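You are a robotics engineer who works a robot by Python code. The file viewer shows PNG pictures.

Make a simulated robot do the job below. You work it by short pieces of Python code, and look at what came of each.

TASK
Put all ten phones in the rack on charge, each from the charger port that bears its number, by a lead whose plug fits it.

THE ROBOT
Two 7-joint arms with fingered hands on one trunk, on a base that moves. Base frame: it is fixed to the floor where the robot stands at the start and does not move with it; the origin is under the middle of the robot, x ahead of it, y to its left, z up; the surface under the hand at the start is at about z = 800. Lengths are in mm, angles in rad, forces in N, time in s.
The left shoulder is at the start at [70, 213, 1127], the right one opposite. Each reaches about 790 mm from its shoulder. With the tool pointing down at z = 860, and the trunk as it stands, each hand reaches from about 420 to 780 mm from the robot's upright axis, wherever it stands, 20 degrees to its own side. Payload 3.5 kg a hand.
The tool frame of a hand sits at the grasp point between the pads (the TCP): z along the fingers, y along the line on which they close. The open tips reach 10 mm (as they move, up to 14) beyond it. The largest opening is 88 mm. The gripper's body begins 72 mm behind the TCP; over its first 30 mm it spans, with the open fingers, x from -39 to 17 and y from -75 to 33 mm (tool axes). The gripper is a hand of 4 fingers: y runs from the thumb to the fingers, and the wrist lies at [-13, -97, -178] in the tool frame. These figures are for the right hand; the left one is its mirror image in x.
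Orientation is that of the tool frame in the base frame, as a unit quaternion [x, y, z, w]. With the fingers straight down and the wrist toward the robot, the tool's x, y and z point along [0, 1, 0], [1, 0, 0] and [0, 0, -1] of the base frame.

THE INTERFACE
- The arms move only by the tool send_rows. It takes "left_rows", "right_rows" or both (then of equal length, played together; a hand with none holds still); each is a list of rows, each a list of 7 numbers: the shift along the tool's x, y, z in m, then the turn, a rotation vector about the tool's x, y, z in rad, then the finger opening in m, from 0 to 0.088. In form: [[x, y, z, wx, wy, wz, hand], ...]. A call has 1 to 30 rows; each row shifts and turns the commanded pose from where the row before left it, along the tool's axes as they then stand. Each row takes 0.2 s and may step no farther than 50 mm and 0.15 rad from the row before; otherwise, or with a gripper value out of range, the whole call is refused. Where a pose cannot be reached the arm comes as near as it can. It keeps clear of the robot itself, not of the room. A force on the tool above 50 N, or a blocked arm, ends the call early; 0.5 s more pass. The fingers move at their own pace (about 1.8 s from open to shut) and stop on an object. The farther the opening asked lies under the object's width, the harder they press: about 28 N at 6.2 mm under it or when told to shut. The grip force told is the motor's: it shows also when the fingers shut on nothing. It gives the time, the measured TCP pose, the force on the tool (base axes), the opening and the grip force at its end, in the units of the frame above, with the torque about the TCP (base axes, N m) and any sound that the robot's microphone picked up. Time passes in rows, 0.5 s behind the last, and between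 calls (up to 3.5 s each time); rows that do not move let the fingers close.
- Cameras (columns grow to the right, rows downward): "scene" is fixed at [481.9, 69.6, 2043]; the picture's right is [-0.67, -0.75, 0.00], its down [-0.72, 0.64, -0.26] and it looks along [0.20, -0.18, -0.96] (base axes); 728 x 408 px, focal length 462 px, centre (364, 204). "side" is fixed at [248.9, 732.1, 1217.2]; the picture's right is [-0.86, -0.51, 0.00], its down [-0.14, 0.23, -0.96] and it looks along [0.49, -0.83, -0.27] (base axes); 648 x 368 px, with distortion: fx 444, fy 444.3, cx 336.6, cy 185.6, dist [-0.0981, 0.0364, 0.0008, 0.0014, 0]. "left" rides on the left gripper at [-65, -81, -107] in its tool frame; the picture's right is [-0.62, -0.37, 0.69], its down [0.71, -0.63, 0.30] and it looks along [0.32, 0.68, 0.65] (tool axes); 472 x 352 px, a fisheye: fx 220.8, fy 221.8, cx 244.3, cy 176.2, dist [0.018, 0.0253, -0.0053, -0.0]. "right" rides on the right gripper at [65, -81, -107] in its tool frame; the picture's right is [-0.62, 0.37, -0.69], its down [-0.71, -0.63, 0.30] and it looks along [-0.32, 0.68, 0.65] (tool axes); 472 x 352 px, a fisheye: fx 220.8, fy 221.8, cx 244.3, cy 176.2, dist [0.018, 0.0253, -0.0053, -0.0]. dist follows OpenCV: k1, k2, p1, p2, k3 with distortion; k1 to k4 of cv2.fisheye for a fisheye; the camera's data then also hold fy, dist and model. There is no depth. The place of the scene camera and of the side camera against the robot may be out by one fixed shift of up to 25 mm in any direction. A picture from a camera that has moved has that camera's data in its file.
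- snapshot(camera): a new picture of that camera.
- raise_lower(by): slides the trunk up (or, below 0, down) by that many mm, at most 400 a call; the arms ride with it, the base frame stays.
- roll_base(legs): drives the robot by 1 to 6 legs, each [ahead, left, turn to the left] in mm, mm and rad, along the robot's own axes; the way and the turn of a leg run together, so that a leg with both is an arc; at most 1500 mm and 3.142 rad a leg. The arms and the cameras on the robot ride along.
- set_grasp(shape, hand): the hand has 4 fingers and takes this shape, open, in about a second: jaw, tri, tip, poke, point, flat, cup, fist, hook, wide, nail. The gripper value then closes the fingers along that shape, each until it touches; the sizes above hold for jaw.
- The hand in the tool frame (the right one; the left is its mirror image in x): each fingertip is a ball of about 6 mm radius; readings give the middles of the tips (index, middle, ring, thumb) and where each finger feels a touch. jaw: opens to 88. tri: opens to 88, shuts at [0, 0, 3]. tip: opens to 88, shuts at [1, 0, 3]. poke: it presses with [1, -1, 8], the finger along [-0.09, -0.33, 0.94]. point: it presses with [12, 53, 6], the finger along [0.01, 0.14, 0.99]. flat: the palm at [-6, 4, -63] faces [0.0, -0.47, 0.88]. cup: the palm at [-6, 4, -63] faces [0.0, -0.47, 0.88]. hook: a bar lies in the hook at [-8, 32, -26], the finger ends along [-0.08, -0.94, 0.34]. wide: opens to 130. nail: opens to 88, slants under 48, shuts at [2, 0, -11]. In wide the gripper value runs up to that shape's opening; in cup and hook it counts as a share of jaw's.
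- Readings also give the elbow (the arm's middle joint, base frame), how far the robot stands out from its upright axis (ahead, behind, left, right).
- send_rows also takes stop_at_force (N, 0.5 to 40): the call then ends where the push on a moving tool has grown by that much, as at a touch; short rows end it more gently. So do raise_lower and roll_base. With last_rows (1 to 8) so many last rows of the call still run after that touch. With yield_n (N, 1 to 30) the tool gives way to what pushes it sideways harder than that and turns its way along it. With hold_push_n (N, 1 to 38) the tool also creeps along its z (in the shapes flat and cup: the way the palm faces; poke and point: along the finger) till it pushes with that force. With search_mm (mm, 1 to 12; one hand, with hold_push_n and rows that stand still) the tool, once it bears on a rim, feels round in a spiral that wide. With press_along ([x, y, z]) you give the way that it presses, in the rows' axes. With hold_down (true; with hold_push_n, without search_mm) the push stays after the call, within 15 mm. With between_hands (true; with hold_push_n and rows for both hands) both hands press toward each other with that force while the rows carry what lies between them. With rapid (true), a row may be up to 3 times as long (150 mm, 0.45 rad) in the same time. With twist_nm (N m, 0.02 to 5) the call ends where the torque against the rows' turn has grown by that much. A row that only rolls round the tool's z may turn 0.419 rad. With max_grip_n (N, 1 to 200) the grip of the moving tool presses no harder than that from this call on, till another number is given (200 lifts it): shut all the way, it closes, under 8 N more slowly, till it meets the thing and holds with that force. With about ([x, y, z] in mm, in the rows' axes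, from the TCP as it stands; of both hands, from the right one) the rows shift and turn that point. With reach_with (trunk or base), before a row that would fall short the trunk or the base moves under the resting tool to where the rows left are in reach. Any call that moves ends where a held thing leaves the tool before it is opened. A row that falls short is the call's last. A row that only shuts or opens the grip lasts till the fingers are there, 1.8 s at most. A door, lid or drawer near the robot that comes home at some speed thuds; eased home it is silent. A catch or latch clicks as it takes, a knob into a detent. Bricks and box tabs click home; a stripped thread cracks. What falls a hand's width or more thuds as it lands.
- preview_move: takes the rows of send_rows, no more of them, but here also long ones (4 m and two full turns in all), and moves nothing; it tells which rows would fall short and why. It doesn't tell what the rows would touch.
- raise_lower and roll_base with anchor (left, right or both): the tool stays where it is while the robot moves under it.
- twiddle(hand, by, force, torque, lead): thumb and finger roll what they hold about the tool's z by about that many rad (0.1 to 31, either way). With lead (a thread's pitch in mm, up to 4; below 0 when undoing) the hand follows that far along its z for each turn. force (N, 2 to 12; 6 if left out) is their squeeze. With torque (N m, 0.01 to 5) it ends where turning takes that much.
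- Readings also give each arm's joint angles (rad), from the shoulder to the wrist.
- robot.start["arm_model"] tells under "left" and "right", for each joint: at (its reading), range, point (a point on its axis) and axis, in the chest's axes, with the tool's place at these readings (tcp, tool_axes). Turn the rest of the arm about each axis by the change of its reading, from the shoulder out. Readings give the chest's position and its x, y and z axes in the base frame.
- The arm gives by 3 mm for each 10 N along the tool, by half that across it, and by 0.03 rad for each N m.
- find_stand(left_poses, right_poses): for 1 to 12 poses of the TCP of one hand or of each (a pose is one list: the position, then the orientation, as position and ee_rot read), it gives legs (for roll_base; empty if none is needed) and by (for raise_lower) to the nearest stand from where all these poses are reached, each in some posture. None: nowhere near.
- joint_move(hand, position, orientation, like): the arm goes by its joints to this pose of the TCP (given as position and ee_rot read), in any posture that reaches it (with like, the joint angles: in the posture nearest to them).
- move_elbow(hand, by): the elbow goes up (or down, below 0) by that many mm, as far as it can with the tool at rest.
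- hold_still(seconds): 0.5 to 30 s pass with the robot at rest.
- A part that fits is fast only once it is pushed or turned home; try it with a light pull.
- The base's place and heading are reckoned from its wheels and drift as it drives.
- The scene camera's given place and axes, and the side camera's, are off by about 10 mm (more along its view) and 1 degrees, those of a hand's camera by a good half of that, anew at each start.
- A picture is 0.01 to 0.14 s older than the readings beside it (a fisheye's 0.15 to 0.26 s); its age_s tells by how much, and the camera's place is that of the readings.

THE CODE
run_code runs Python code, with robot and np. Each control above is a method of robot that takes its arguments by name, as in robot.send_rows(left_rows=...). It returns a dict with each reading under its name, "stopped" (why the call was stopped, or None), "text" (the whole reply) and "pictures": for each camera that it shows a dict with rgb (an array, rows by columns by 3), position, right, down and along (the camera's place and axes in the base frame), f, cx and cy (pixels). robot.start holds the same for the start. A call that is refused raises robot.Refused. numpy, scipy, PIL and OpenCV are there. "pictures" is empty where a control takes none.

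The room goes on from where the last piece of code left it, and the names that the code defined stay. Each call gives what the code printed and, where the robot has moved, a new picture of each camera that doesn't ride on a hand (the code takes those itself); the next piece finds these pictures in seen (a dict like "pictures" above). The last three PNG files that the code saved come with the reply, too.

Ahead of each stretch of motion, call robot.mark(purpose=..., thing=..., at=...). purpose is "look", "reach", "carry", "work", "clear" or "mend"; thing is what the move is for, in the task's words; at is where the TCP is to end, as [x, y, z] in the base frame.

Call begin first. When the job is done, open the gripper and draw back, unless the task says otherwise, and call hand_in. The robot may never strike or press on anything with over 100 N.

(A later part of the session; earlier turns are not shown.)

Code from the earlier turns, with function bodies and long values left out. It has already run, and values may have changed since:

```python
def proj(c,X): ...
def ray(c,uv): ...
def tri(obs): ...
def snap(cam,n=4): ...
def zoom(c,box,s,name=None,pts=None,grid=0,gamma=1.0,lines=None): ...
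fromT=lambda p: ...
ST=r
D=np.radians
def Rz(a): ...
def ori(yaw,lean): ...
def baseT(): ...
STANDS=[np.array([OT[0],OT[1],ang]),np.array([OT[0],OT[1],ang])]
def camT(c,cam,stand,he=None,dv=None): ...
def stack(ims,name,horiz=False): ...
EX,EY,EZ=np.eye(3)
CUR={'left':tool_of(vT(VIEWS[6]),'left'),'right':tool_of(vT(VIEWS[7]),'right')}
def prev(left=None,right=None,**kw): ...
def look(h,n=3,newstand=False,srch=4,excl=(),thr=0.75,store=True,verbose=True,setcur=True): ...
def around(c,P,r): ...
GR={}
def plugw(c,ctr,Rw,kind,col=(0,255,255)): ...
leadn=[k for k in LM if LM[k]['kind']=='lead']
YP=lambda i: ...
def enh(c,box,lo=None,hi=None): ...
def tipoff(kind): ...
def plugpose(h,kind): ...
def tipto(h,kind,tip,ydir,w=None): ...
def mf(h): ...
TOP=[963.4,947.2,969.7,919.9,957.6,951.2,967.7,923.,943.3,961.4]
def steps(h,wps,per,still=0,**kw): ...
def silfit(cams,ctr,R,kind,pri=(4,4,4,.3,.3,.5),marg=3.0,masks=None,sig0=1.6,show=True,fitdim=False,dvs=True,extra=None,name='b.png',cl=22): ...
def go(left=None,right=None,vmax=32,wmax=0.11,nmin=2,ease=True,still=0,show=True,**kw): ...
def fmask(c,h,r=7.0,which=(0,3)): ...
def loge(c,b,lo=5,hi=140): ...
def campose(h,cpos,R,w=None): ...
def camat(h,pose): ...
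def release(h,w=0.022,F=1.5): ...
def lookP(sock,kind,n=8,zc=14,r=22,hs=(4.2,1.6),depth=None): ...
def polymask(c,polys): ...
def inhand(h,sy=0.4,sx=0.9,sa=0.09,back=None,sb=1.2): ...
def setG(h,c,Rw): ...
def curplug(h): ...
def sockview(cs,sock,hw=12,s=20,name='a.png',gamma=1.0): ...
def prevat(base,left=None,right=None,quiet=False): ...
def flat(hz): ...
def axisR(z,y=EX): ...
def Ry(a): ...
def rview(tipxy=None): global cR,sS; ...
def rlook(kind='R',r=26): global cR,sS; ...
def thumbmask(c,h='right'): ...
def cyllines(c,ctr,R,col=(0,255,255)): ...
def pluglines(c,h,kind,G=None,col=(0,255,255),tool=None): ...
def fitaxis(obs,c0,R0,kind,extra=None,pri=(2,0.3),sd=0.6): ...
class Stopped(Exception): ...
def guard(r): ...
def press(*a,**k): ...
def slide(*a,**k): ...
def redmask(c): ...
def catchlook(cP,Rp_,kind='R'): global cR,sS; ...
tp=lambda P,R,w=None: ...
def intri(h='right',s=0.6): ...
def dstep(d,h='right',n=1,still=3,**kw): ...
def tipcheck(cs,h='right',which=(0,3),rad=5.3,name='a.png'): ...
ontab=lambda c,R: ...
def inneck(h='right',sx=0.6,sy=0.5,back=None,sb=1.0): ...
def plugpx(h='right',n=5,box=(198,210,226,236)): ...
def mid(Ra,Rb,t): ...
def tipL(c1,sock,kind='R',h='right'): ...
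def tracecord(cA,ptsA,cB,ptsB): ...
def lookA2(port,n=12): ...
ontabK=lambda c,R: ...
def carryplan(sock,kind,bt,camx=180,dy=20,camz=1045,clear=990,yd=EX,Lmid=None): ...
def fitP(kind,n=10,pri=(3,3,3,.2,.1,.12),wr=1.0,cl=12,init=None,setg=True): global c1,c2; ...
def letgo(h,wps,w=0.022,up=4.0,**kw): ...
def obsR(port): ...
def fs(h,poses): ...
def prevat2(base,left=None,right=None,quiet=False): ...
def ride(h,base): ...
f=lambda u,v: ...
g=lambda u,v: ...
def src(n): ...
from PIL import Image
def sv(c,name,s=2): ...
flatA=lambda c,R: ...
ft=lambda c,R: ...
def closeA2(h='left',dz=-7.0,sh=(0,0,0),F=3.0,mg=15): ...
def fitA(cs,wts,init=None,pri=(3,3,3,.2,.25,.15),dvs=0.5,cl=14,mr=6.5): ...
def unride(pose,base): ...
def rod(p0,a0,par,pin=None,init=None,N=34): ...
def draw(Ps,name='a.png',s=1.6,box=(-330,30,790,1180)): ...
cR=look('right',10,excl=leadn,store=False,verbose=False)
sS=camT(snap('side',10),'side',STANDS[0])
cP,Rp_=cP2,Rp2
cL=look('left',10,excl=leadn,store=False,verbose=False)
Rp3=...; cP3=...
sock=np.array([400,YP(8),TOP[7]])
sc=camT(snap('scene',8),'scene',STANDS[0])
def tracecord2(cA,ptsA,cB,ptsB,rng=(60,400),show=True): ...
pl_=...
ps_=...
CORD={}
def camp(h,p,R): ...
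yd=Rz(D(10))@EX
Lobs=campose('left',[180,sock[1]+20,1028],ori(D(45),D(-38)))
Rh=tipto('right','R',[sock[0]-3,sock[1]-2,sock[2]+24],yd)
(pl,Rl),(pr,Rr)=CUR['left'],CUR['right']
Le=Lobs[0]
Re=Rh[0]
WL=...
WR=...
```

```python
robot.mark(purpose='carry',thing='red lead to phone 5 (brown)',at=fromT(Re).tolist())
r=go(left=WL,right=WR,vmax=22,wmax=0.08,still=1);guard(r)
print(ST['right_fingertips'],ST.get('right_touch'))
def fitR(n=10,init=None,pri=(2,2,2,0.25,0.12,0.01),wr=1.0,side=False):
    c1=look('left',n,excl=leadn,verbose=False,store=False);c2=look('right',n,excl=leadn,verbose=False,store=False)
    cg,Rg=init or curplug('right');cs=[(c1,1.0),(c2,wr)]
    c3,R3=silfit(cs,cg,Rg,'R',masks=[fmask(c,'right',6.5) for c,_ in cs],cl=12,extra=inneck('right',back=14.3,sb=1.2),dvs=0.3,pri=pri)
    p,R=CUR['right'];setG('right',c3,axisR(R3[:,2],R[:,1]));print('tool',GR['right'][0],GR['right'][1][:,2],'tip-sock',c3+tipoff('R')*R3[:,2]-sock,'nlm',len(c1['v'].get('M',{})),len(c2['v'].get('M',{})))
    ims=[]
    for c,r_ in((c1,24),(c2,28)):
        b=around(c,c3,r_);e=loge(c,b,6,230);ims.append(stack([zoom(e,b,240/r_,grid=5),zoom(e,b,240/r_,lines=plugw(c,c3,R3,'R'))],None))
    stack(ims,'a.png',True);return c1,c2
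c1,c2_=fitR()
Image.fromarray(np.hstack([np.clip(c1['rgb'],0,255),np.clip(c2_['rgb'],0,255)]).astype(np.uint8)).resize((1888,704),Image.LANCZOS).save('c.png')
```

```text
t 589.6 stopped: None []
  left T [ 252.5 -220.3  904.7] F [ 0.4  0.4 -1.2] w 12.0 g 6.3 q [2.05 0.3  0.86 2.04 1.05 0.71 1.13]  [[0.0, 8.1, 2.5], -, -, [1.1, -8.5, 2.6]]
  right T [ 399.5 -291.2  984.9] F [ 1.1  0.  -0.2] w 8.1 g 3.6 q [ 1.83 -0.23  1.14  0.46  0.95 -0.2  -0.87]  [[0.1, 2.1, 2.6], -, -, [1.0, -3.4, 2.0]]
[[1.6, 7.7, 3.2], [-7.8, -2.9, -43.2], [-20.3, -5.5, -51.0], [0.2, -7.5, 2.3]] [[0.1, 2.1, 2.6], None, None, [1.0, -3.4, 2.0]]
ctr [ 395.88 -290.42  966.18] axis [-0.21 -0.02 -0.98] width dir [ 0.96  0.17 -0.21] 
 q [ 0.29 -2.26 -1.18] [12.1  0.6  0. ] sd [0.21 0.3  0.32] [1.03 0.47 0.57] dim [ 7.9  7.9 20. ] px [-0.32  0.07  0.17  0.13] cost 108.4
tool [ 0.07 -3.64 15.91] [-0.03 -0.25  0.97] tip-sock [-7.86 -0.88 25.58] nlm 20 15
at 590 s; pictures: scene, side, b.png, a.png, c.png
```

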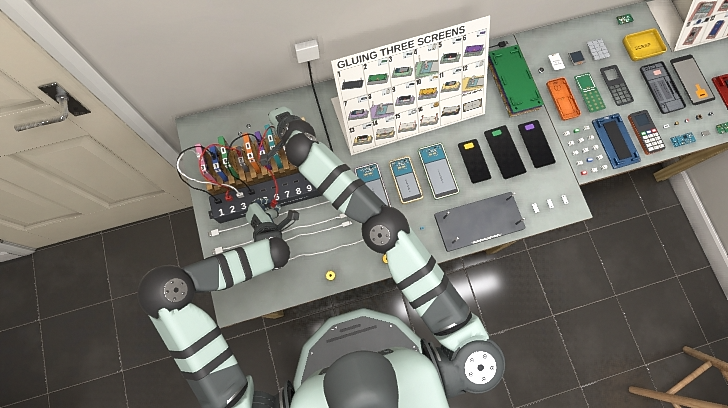

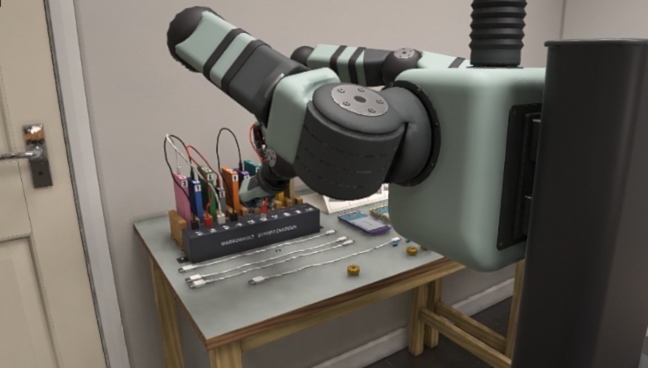

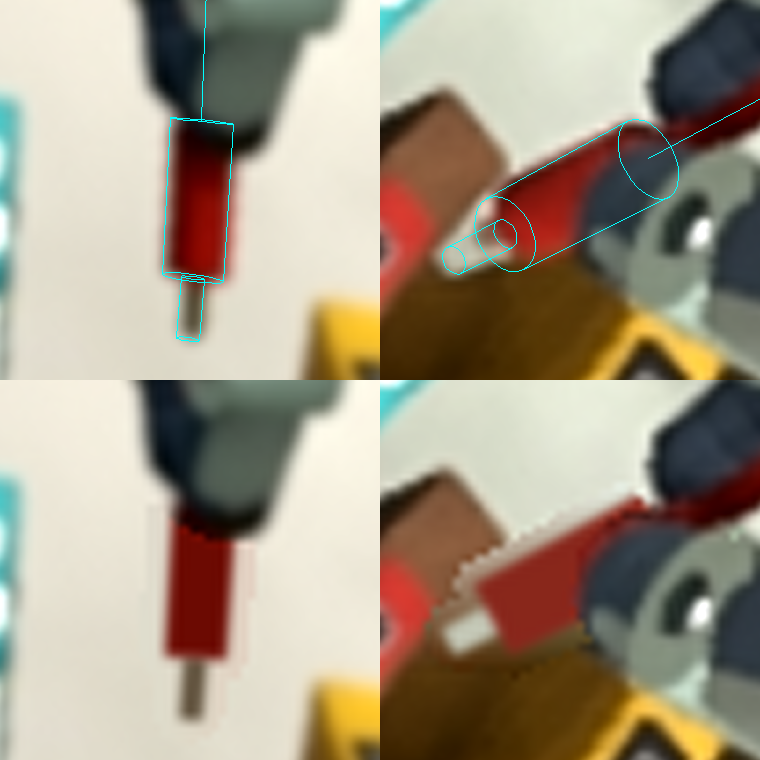

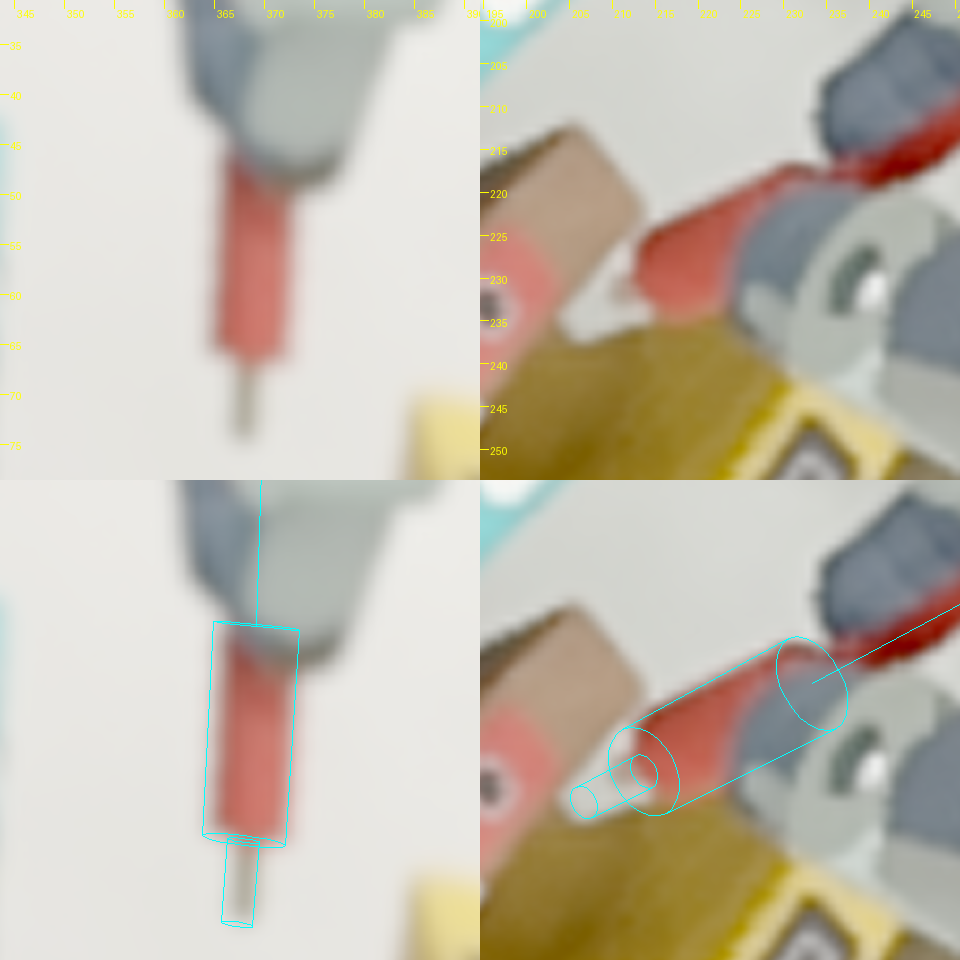

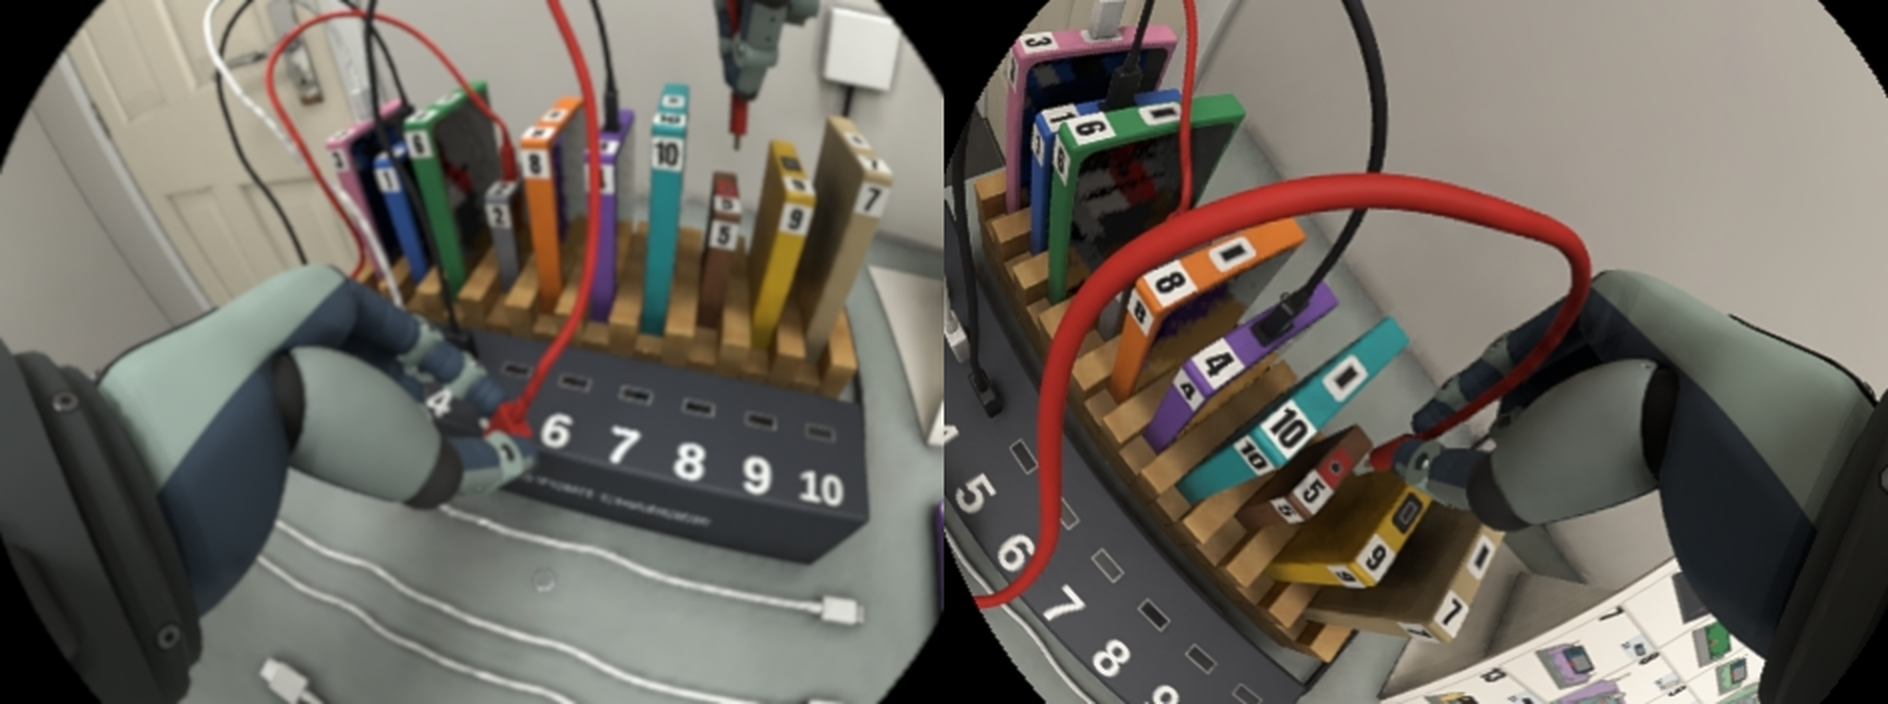

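```python
b=(200,212,245,242);a=zoom(enh(c2_,b),b,20,None,grid=5,gamma=0.8)
b=(350,40,385,110);b_=zoom(enh(c1,b),b,8.6,None,grid=5)
stack([a,b_],'a.png',True)
sockview([c1,c2_],sock,name='b.png')
tipX,e=tri([(c1,(367.7,74.0)),(c2_,(211.3,231.6))]);print(tipX-sock,e)
p,R=CUR['right'];print(R.T@(tipX-p))
```

```text
[-1.95 -1.93 24.49] [array([ 0.2, -0. ]), array([-0.2, -0.2])]
[-2.65 -2.56 34.55]
at 590 s; pictures: a.png, b.png
```

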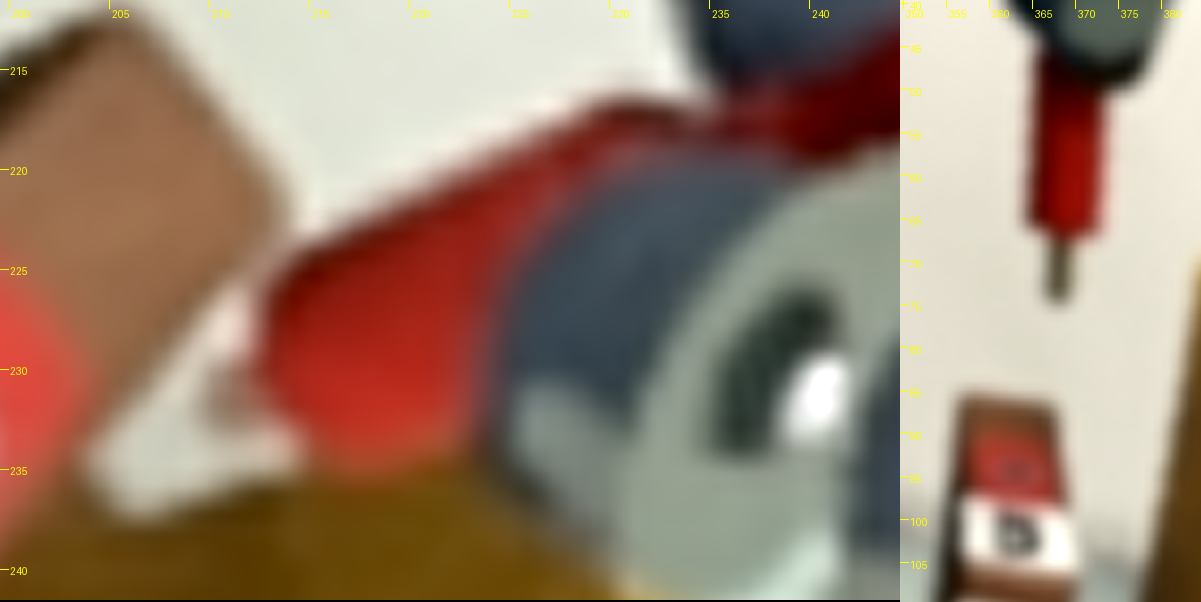

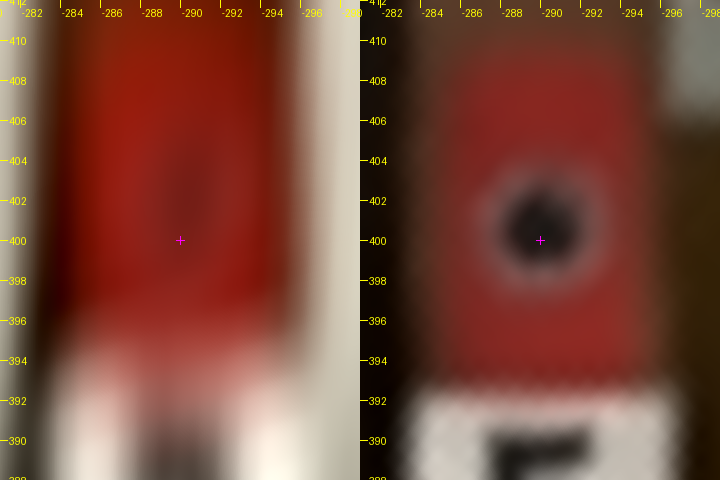

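```python
p,R=CUR['right'];nk=p+R@np.array([0.9,-0.5,2.4]);ax=(tipX-nk)/np.linalg.norm(tipX-nk);print(np.linalg.norm(tipX-nk))
m2=fmask(c2_,'right',6.5);m2[220:242,200:212]=True
ex0=inneck('right');ex=lambda c,Rw:ex0(c,Rw)+list((c+18*Rw[:,2]-tipX)/0.7)
c3,R3=silfit([(c1,1.0),(c2_,0.8)],tipX-18*ax,axisR(ax),'R',masks=[fmask(c1,'right',6.5),m2],cl=12,extra=ex,dvs=0.25,pri=(1,1,1,.06,.06,.01))
setG('right',c3,axisR(R3[:,2],R[:,1]));print(GR['right'],c3+18*R3[:,2]-sock)
sockR=np.array([400.2,-290.0,923.5])
ph=tipto('right','R',sockR+[0,0,4],yd);print(ph[1][:,2])
```

```text
32.40940191907127
ctr [ 398.05 -290.85  965.31] axis [-0.02 -0.05 -1.  ] width dir [ 1.   -0.   -0.02] 
 q [-0.12 -0.17  0.15] [0.73 1.12 0.  ] sd [0.15 0.29 0.27] [1.07 0.33 0.57] dim [ 7.9  7.9 20. ] px [-0.08  0.07  0.12 -0.05] cost 52.6
(array([-0.78, -1.62, 16.82]), array([[ 1.  , -0.01, -0.09],
       [ 0.  ,  1.  , -0.07],
       [ 0.09,  0.07,  0.99]])) [-2.36 -1.7  24.33]
[ 0.06  0.1  -0.99]
at 590 s; pictures: b.png
```

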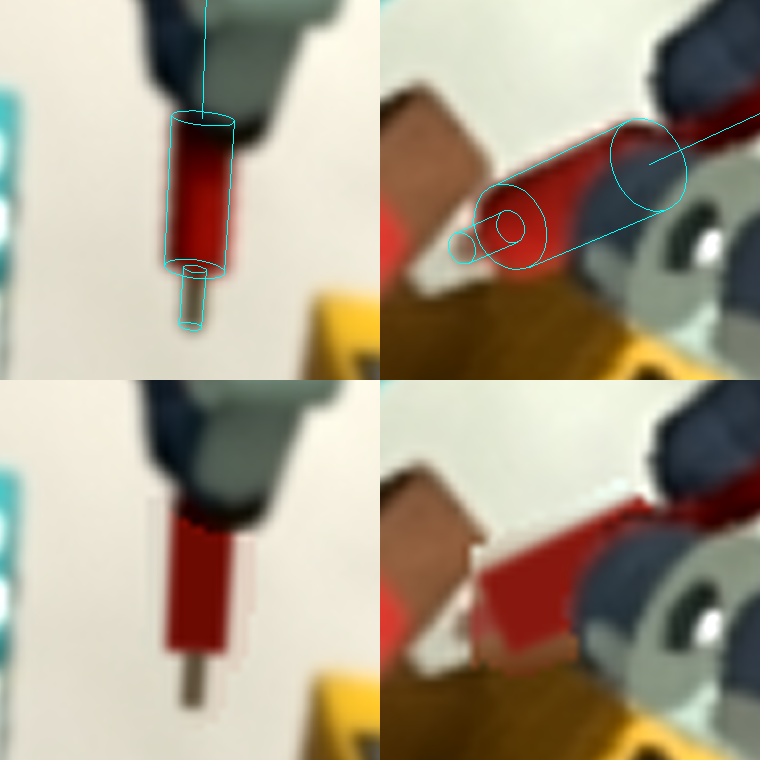

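```python
robot.mark(purpose='carry',thing='red lead into phone 5 (brown)',at=fromT(tipto('right','R',sockR-[0,0,8],yd)[0]).tolist())
guard(go(right=[ph],vmax=7,still=2))
def lookR(sockR,n=10):
    c1=look('left',n,excl=leadn,verbose=False,store=False);c2=look('right',n,excl=leadn,verbose=False,store=False)
    t,Rw=plugpose('right','R');print('tip-sock',t-sockR,'axis',Rw[:,2],'tips',ST['right_fingertips'][0],ST['right_fingertips'][3],'nlm',len(c1['v'].get('M',{})),len(c2['v'].get('M',{})))
    cg,Rg=curplug('right');ims=[]
    for x,rr,z in((c1,20,12),(c2,17,10)):
        b=around(x,sockR+[0,0,z],rr);e=enh(x,b);a_=np.linspace(0,2*np.pi,20);hole=proj(x,sockR+1.8*np.c_[np.cos(a_),np.sin(a_),0*a_])
        ims.append(stack([zoom(e,b,250/rr,grid=5,gamma=0.7),zoom(e,b,250/rr,gamma=0.7,lines=plugw(x,cg,Rg,'R')+[(hole,(255,255,0))])],None))
    stack(ims,'a.png',True);return c1,c2
c1,c2_=lookR(sockR);tipL(c1,sockR,'R')
```

```text
t 592.0 stopped: None []
  right T [ 398.5 -291.2  964.3] F [-0.1 -0.  -0.3] w 8.1 g 2.4 q [ 1.8  -0.11  1.22  0.67  0.89 -0.05 -0.81]  [[0.0, 1.8, 2.9], -, -, [0.1, -2.3, 1.6]]
tip-sock [-2.53 -0.07  2.79] axis [-0.01 -0.   -1.  ] tips [1.6, 7.7, 3.2] [0.2, -7.5, 2.3] nlm 20 10
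ctr [ 397.55 -289.36  943.41] axis [-0.01  0.02 -1.  ] width dir [ 0.98  0.17 -0.01] 
 q [ 0.73 -0.08  0.88] [-0.   1.4  0. ] sd [0.11 0.29 0.28] [1.14 0.83 1.15] dim [ 7.9  7.9 20. ] px [ 0. -0.] cost 86.2
tipL-sock [-2.82  1.06  1.91] axis [-0.01  0.02 -1.  ]
at 592 s; pictures: scene, side, a.png
```

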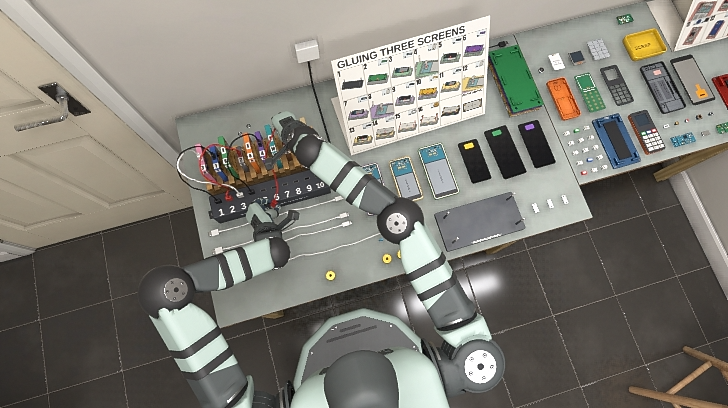

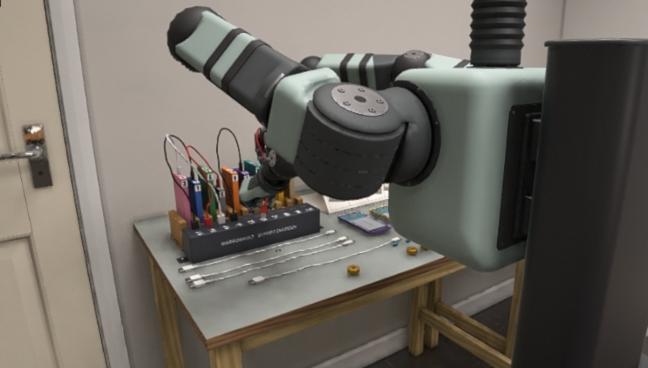

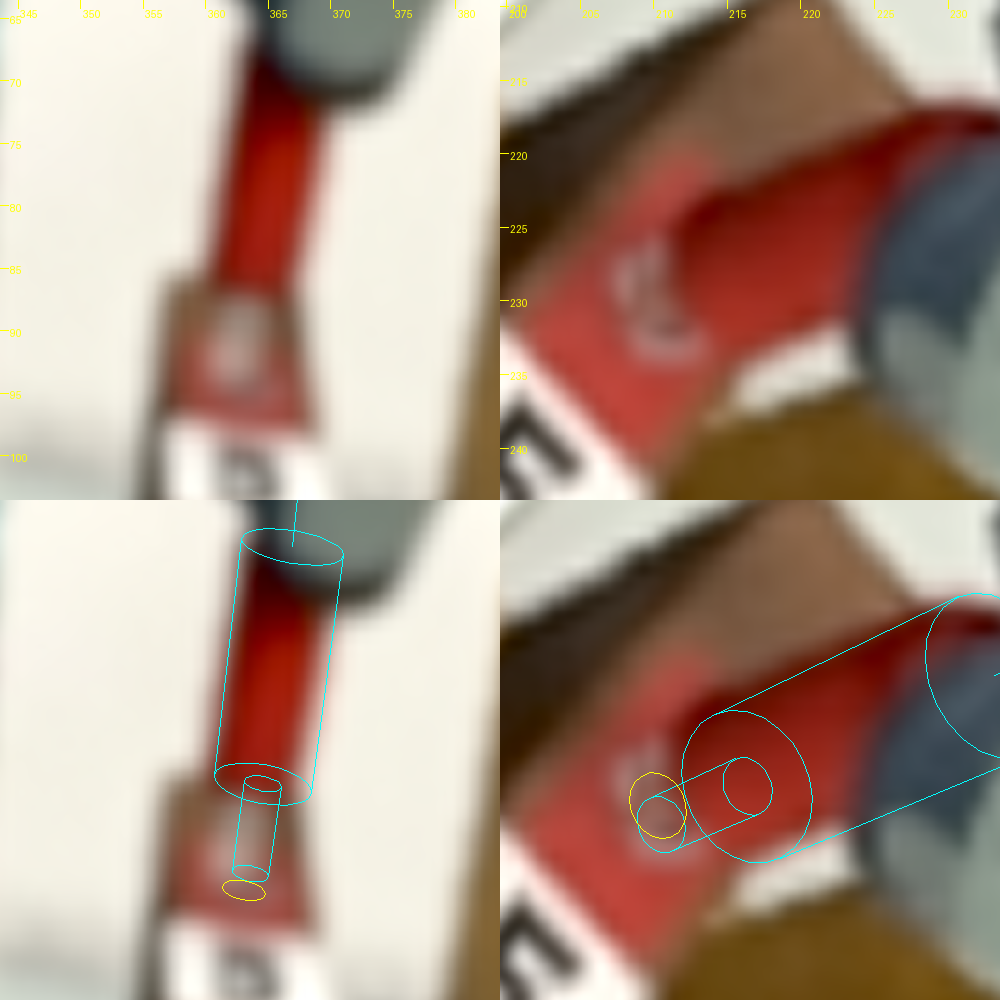

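```python
dstep([2.4,-0.9,0.0],n=1,still=2)
c1,c2_=lookR(sockR);tipL(c1,sockR,'R')
```

```text
t 592.6 stopped None [] cmd [ 2.4 -0.9  0. ] read [ 2.55 -1.07 -0.5 ] F [-0.22 -0.28  0.06] g 3.1 right_touch: [[-0.1, 2.0, 2.8], -, -, [1.0, -2.4, 2.5]]
   tips [1.6, 7.7, 3.2] [-7.8, -2.9, -43.2] [0.2, -7.5, 2.3] w  px [198.57 230.5 ]
tip-sock [-0.31 -1.81  2.13] axis [-0.01 -0.   -1.  ] tips [1.6, 7.7, 3.2] [0.2, -7.5, 2.3] nlm 20 10
ctr [ 399.83 -291.16  942.99] axis [-0.02  0.05 -1.  ] width dir [ 0.98  0.18 -0.01] 
 q [ 0.65 -0.05  0.64] [ 0.05  2.9  -0.  ] sd [0.11 0.29 0.3 ] [1.13 0.72 1.15] dim [ 7.9  7.9 20. ] px [ 0. -0.] cost 78.2
tipL-sock [-0.65 -0.29  1.52] axis [-0.02  0.05 -1.  ]
at 593 s; pictures: scene, side, a.png
```

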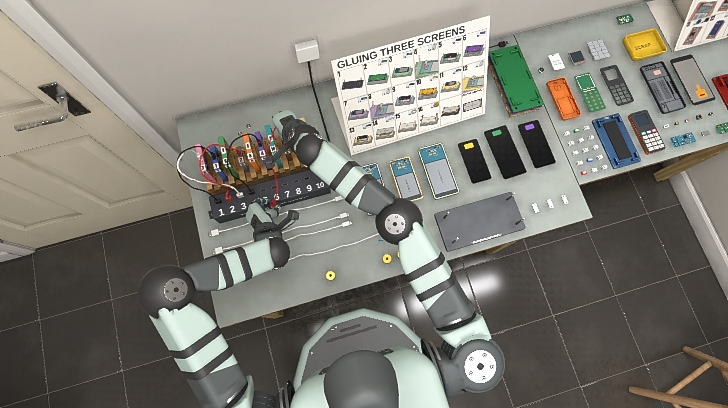

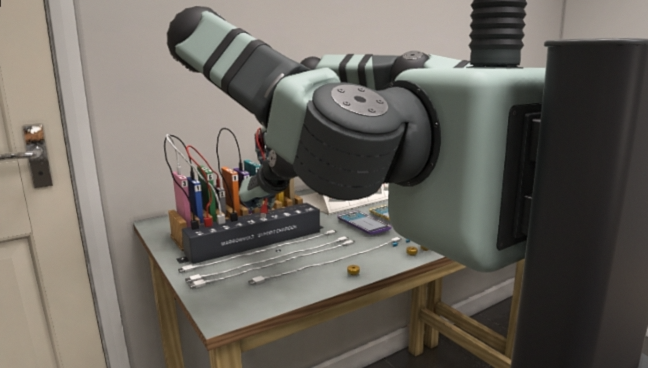

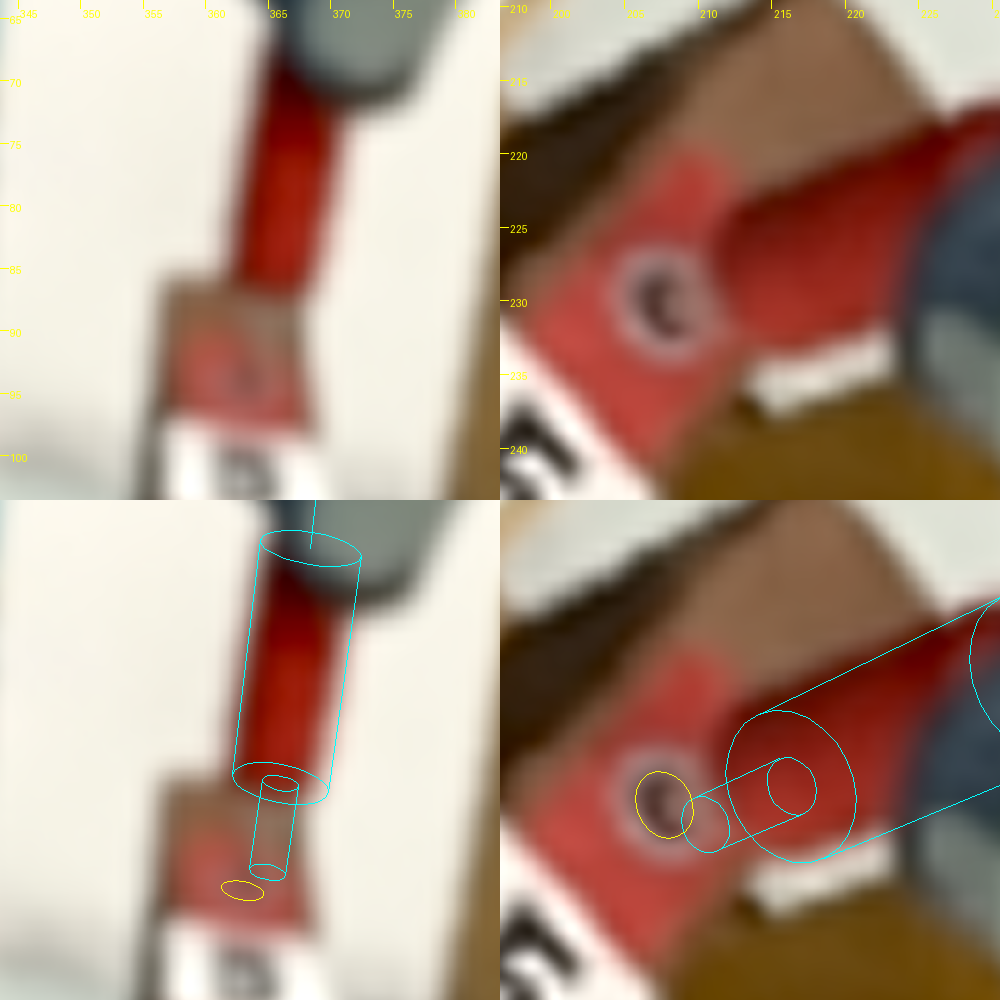

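```python
robot.mark(purpose='work',thing='red lead into phone 5 (brown)',at=fromT(tipto('right','R',sockR-[0,0,8],yd)[0]).tolist())
p,R=CUR['right']
guard(steps('right',[(p+[0.3,0.6,-0.5],R),(p+[0.3,0.6,-5.0],R)],[1,4],stop_at_force=2,still=1))
c1,c2_=lookR(sockR);tipL(c1,sockR,'R')
```

```text
t 594.0 stopped None [] cmd [ 0.3  0.6 -5. ] read [-0.13 -0.4  -3.3 ] F [-0.27  0.76  1.6 ] g 3.2 right_touch: [[-0.1, 1.8, 3.6], -, -, [0.8, -2.8, 1.6]]
tip-sock [-0.27 -1.8  -1.33] axis [-0.01 -0.   -1.  ] tips [0.6, 7.3, 2.1] [0.2, -7.5, 2.3] nlm 19 10
ctr [ 399.81 -290.8   939.62] axis [-0.01  0.06 -1.  ] width dir [ 0.98  0.17 -0.  ] 
 q [ 1.01 -0.05  0.55] [-0.14  3.72  0.  ] sd [0.11 0.29 0.32] [1.13 0.69 1.15] dim [ 7.9  7.9 20. ] px [ 0. -0.] cost 83.7
tipL-sock [-0.66  0.34 -1.84] axis [-0.01  0.06 -1.  ]
at 594 s; pictures: scene, side, a.png
```

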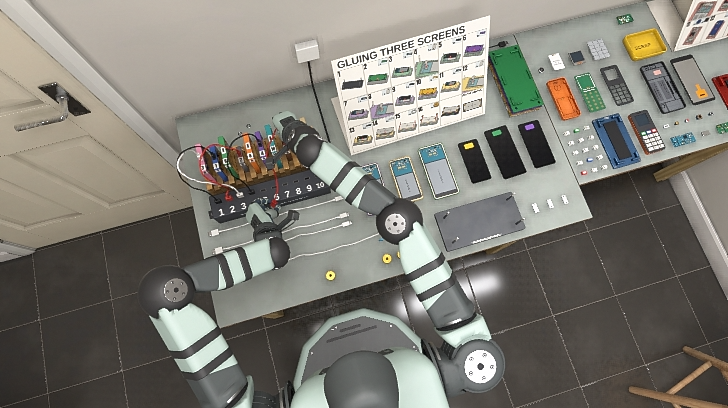

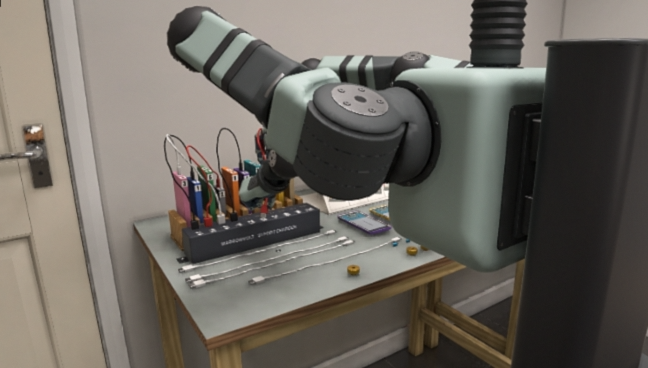

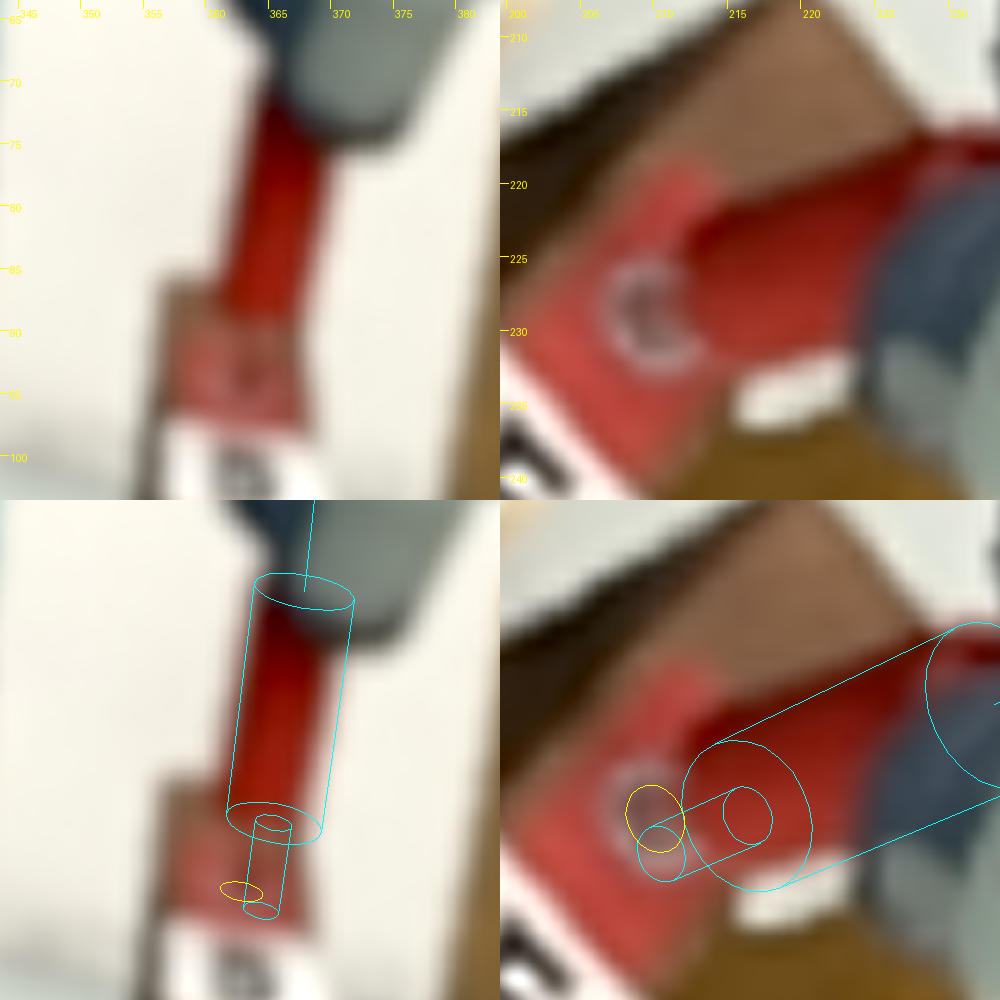

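```python
dstep([0.1,1.1,-1.3],n=1,still=3)
c1,c2_=lookR(sockR);tipL(c1,sockR,'R')
```

```text
t 594.9 stopped None [] cmd [ 0.1  1.1 -1.3] read [-0.05  0.98 -1.8 ] F [-0.03 -0.56  2.46] g 3.5 right_touch: [[1.0, 2.3, 2.9], -, -, [1.4, -2.2, 2.2]]
   tips [0.6, 7.3, 2.1] [-7.8, -2.9, -43.2] [0.2, -7.5, 2.3] w  px [201.72 230.23]
tip-sock [ 0.53 -1.43 -2.88] axis [-0. -0. -1.] tips [0.6, 7.3, 2.1] [0.2, -7.5, 2.3] nlm 19 9
ctr [ 400.59 -290.64  937.8 ] axis [-0.02  0.08 -1.  ] width dir [ 0.98  0.17 -0.  ] 
 q [ 0.79 -0.09  0.82] [-0.16  4.6   0.01] sd [0.11 0.29 0.31] [1.13 0.72 1.15] dim [ 7.9  7.9 20. ] px [ 0. -0.] cost 92.5
tipL-sock [ 0.1   0.76 -3.64] axis [-0.02  0.08 -1.  ]
at 595 s; pictures: scene, side, a.png
```

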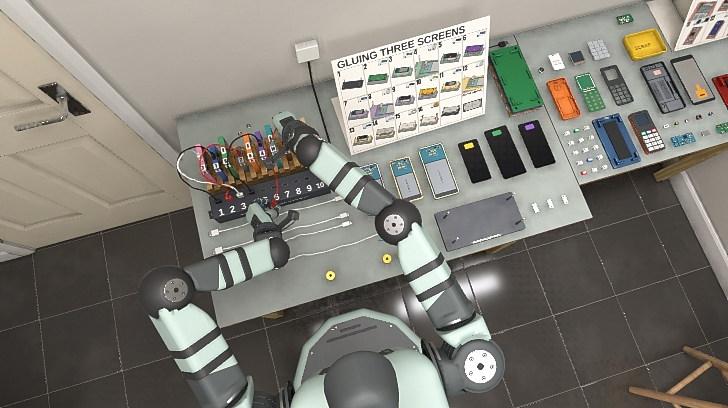

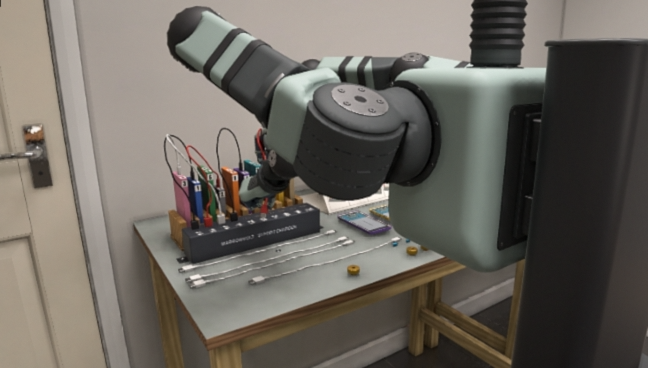

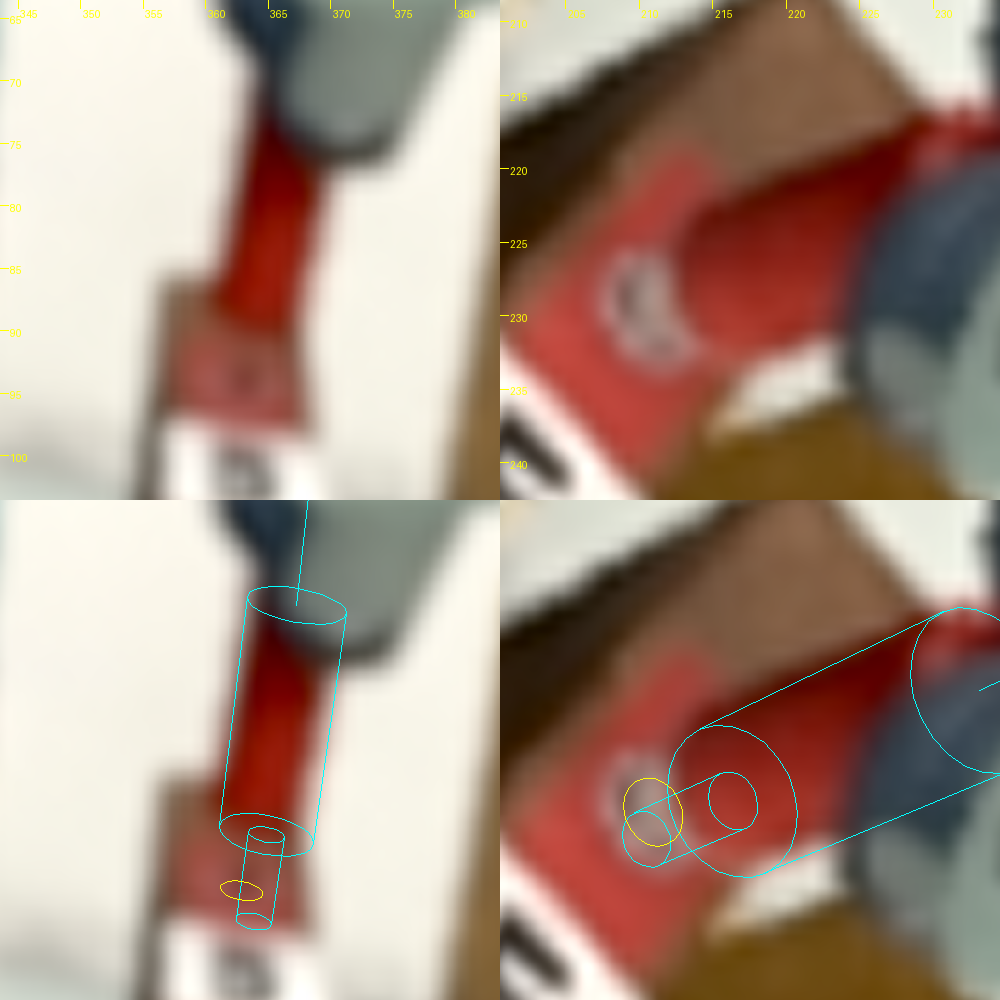

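```python
dstep([-0.2,0.7,-1.5],n=1,still=2)
dstep([0,0.0,-1.5],n=1,still=3)
c1,c2_=lookR(sockR);tipL(c1,sockR,'R')
```

```text
t 595.6 stopped None [] cmd [-0.2  0.7 -1.5] read [-1.12  0.67 -1.9 ] F [-0.17  0.25  2.24] g 2.8 right_touch: [[0.6, 3.2, 3.2], -, -, [0.0, -2.7, 3.4]]
   tips [0.6, 5.6, 1.9] [-7.8, -2.9, -43.2] [0.2, -7.5, 2.3] w  px [203.55 230.03]
t 596.5 stopped None [] cmd [ 0.   0.  -1.5] read [ 0.36 -0.49 -0.6 ] F [-0.26  0.04  4.13] g 2.8 right_touch: [[0.7, 3.4, 4.2], -, -, [0.0, -4.3, 3.9]]
   tips [0.6, 5.6, 1.9] [-7.8, -2.9, -43.2] [0.2, -7.5, 2.3] w  px [204.77 229.96]
tip-sock [-0.06 -0.3  -5.11] axis [-0.01 -0.   -1.  ] tips [0.6, 5.6, 1.9] [0.2, -7.5, 2.3] nlm 20 8
ctr [ 400.12 -290.19  935.72] axis [-0.01  0.02 -1.  ] width dir [ 0.98  0.17 -0.01] 
 q [ 0.11 -0.09  0.67] [ 0.09  1.19 -0.  ] sd [0.11 0.29 0.33] [1.14 0.85 1.15] dim [ 7.9  7.9 20. ] px [ 0. -0.] cost 99.7
tipL-sock [-0.26  0.16 -5.78] axis [-0.01  0.02 -1.  ]
at 597 s; pictures: scene, side, a.png
```

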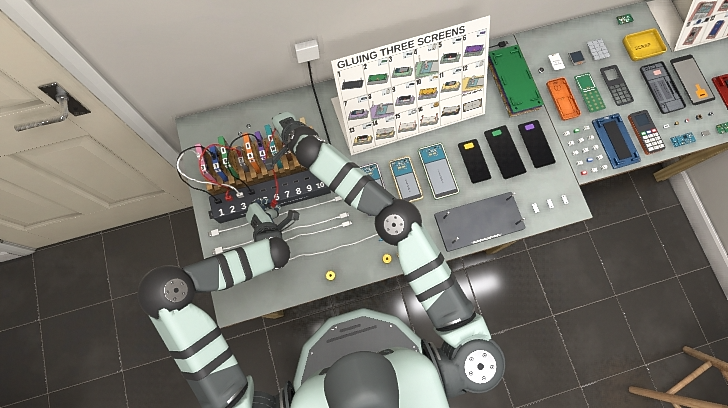

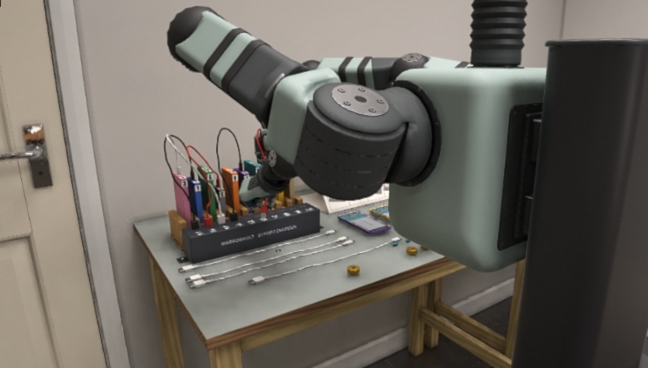

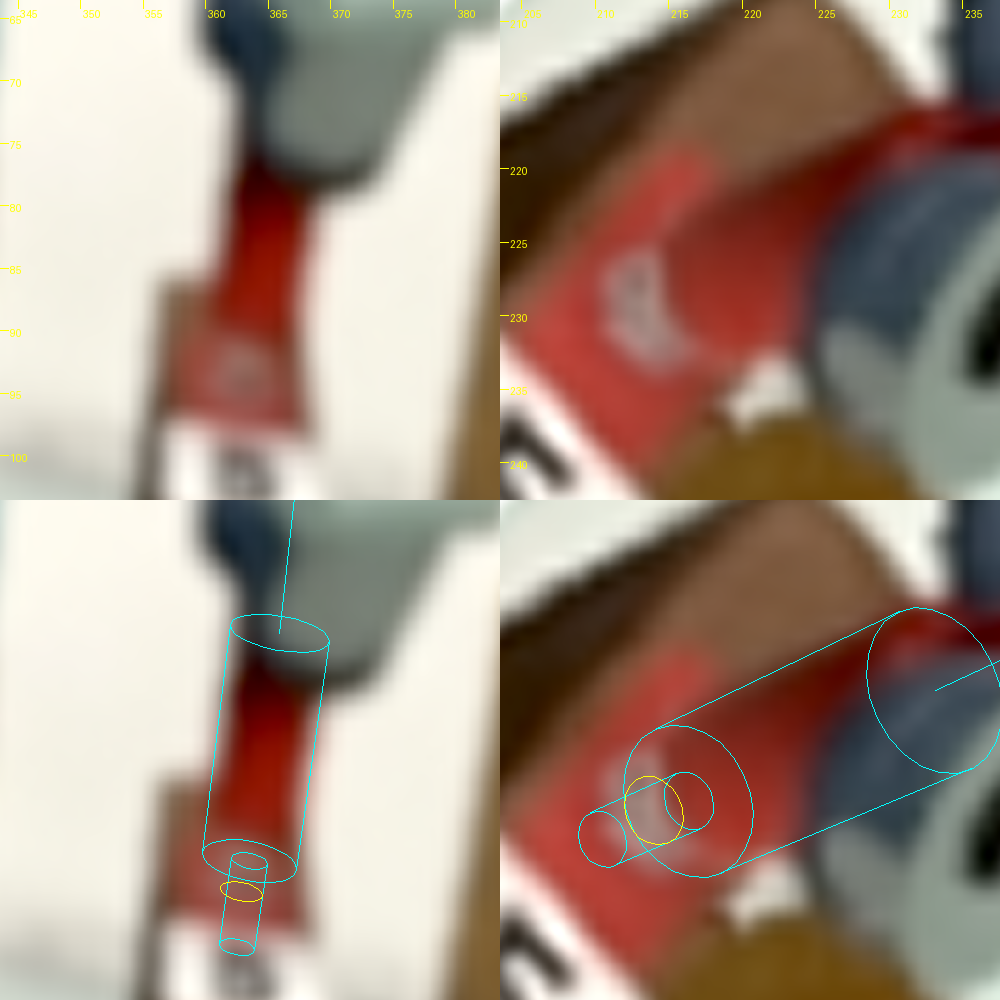

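```python
dstep([0,0.0,-1.3],n=1,still=3,max_grip_n=4.5)
dstep([0,0.0,-1.3],n=1,still=3)
c1,c2_=lookR(sockR)
```

```text
t 597.4 stopped None [] cmd [ 0.   0.  -1.3] read [-0.05  0.31 -0.4 ] F [-0.17 -0.15  4.8 ] g 4.5 right_touch: [[0.7, 2.8, 3.7], -, -, [0.4, -4.1, 2.7]]
   tips [1.6, 5.8, 1.6] [-8.5, -2.3, -46.5] [0.2, -7.5, 2.3] w  px [205.11 230.49]
t 598.3 stopped None [] cmd [ 0.   0.  -1.3] read [ 1.92  1.3  -1.8 ] F [-0.13 -0.18  5.62] g 3.9 right_touch: [[1.1, 2.6, 4.2], -, -, [0.6, -4.3, 4.5]]
   tips [1.6, 5.8, 1.6] [-8.5, -2.3, -46.5] [0.2, -7.5, 2.3] w  px [204.67 229.64]
tip-sock [ 0.39 -0.82 -6.34] axis [-0. -0. -1.] tips [1.6, 5.8, 1.6] [0.2, -7.5, 2.3] nlm 19 8
at 598 s; pictures: scene, side, a.png
```

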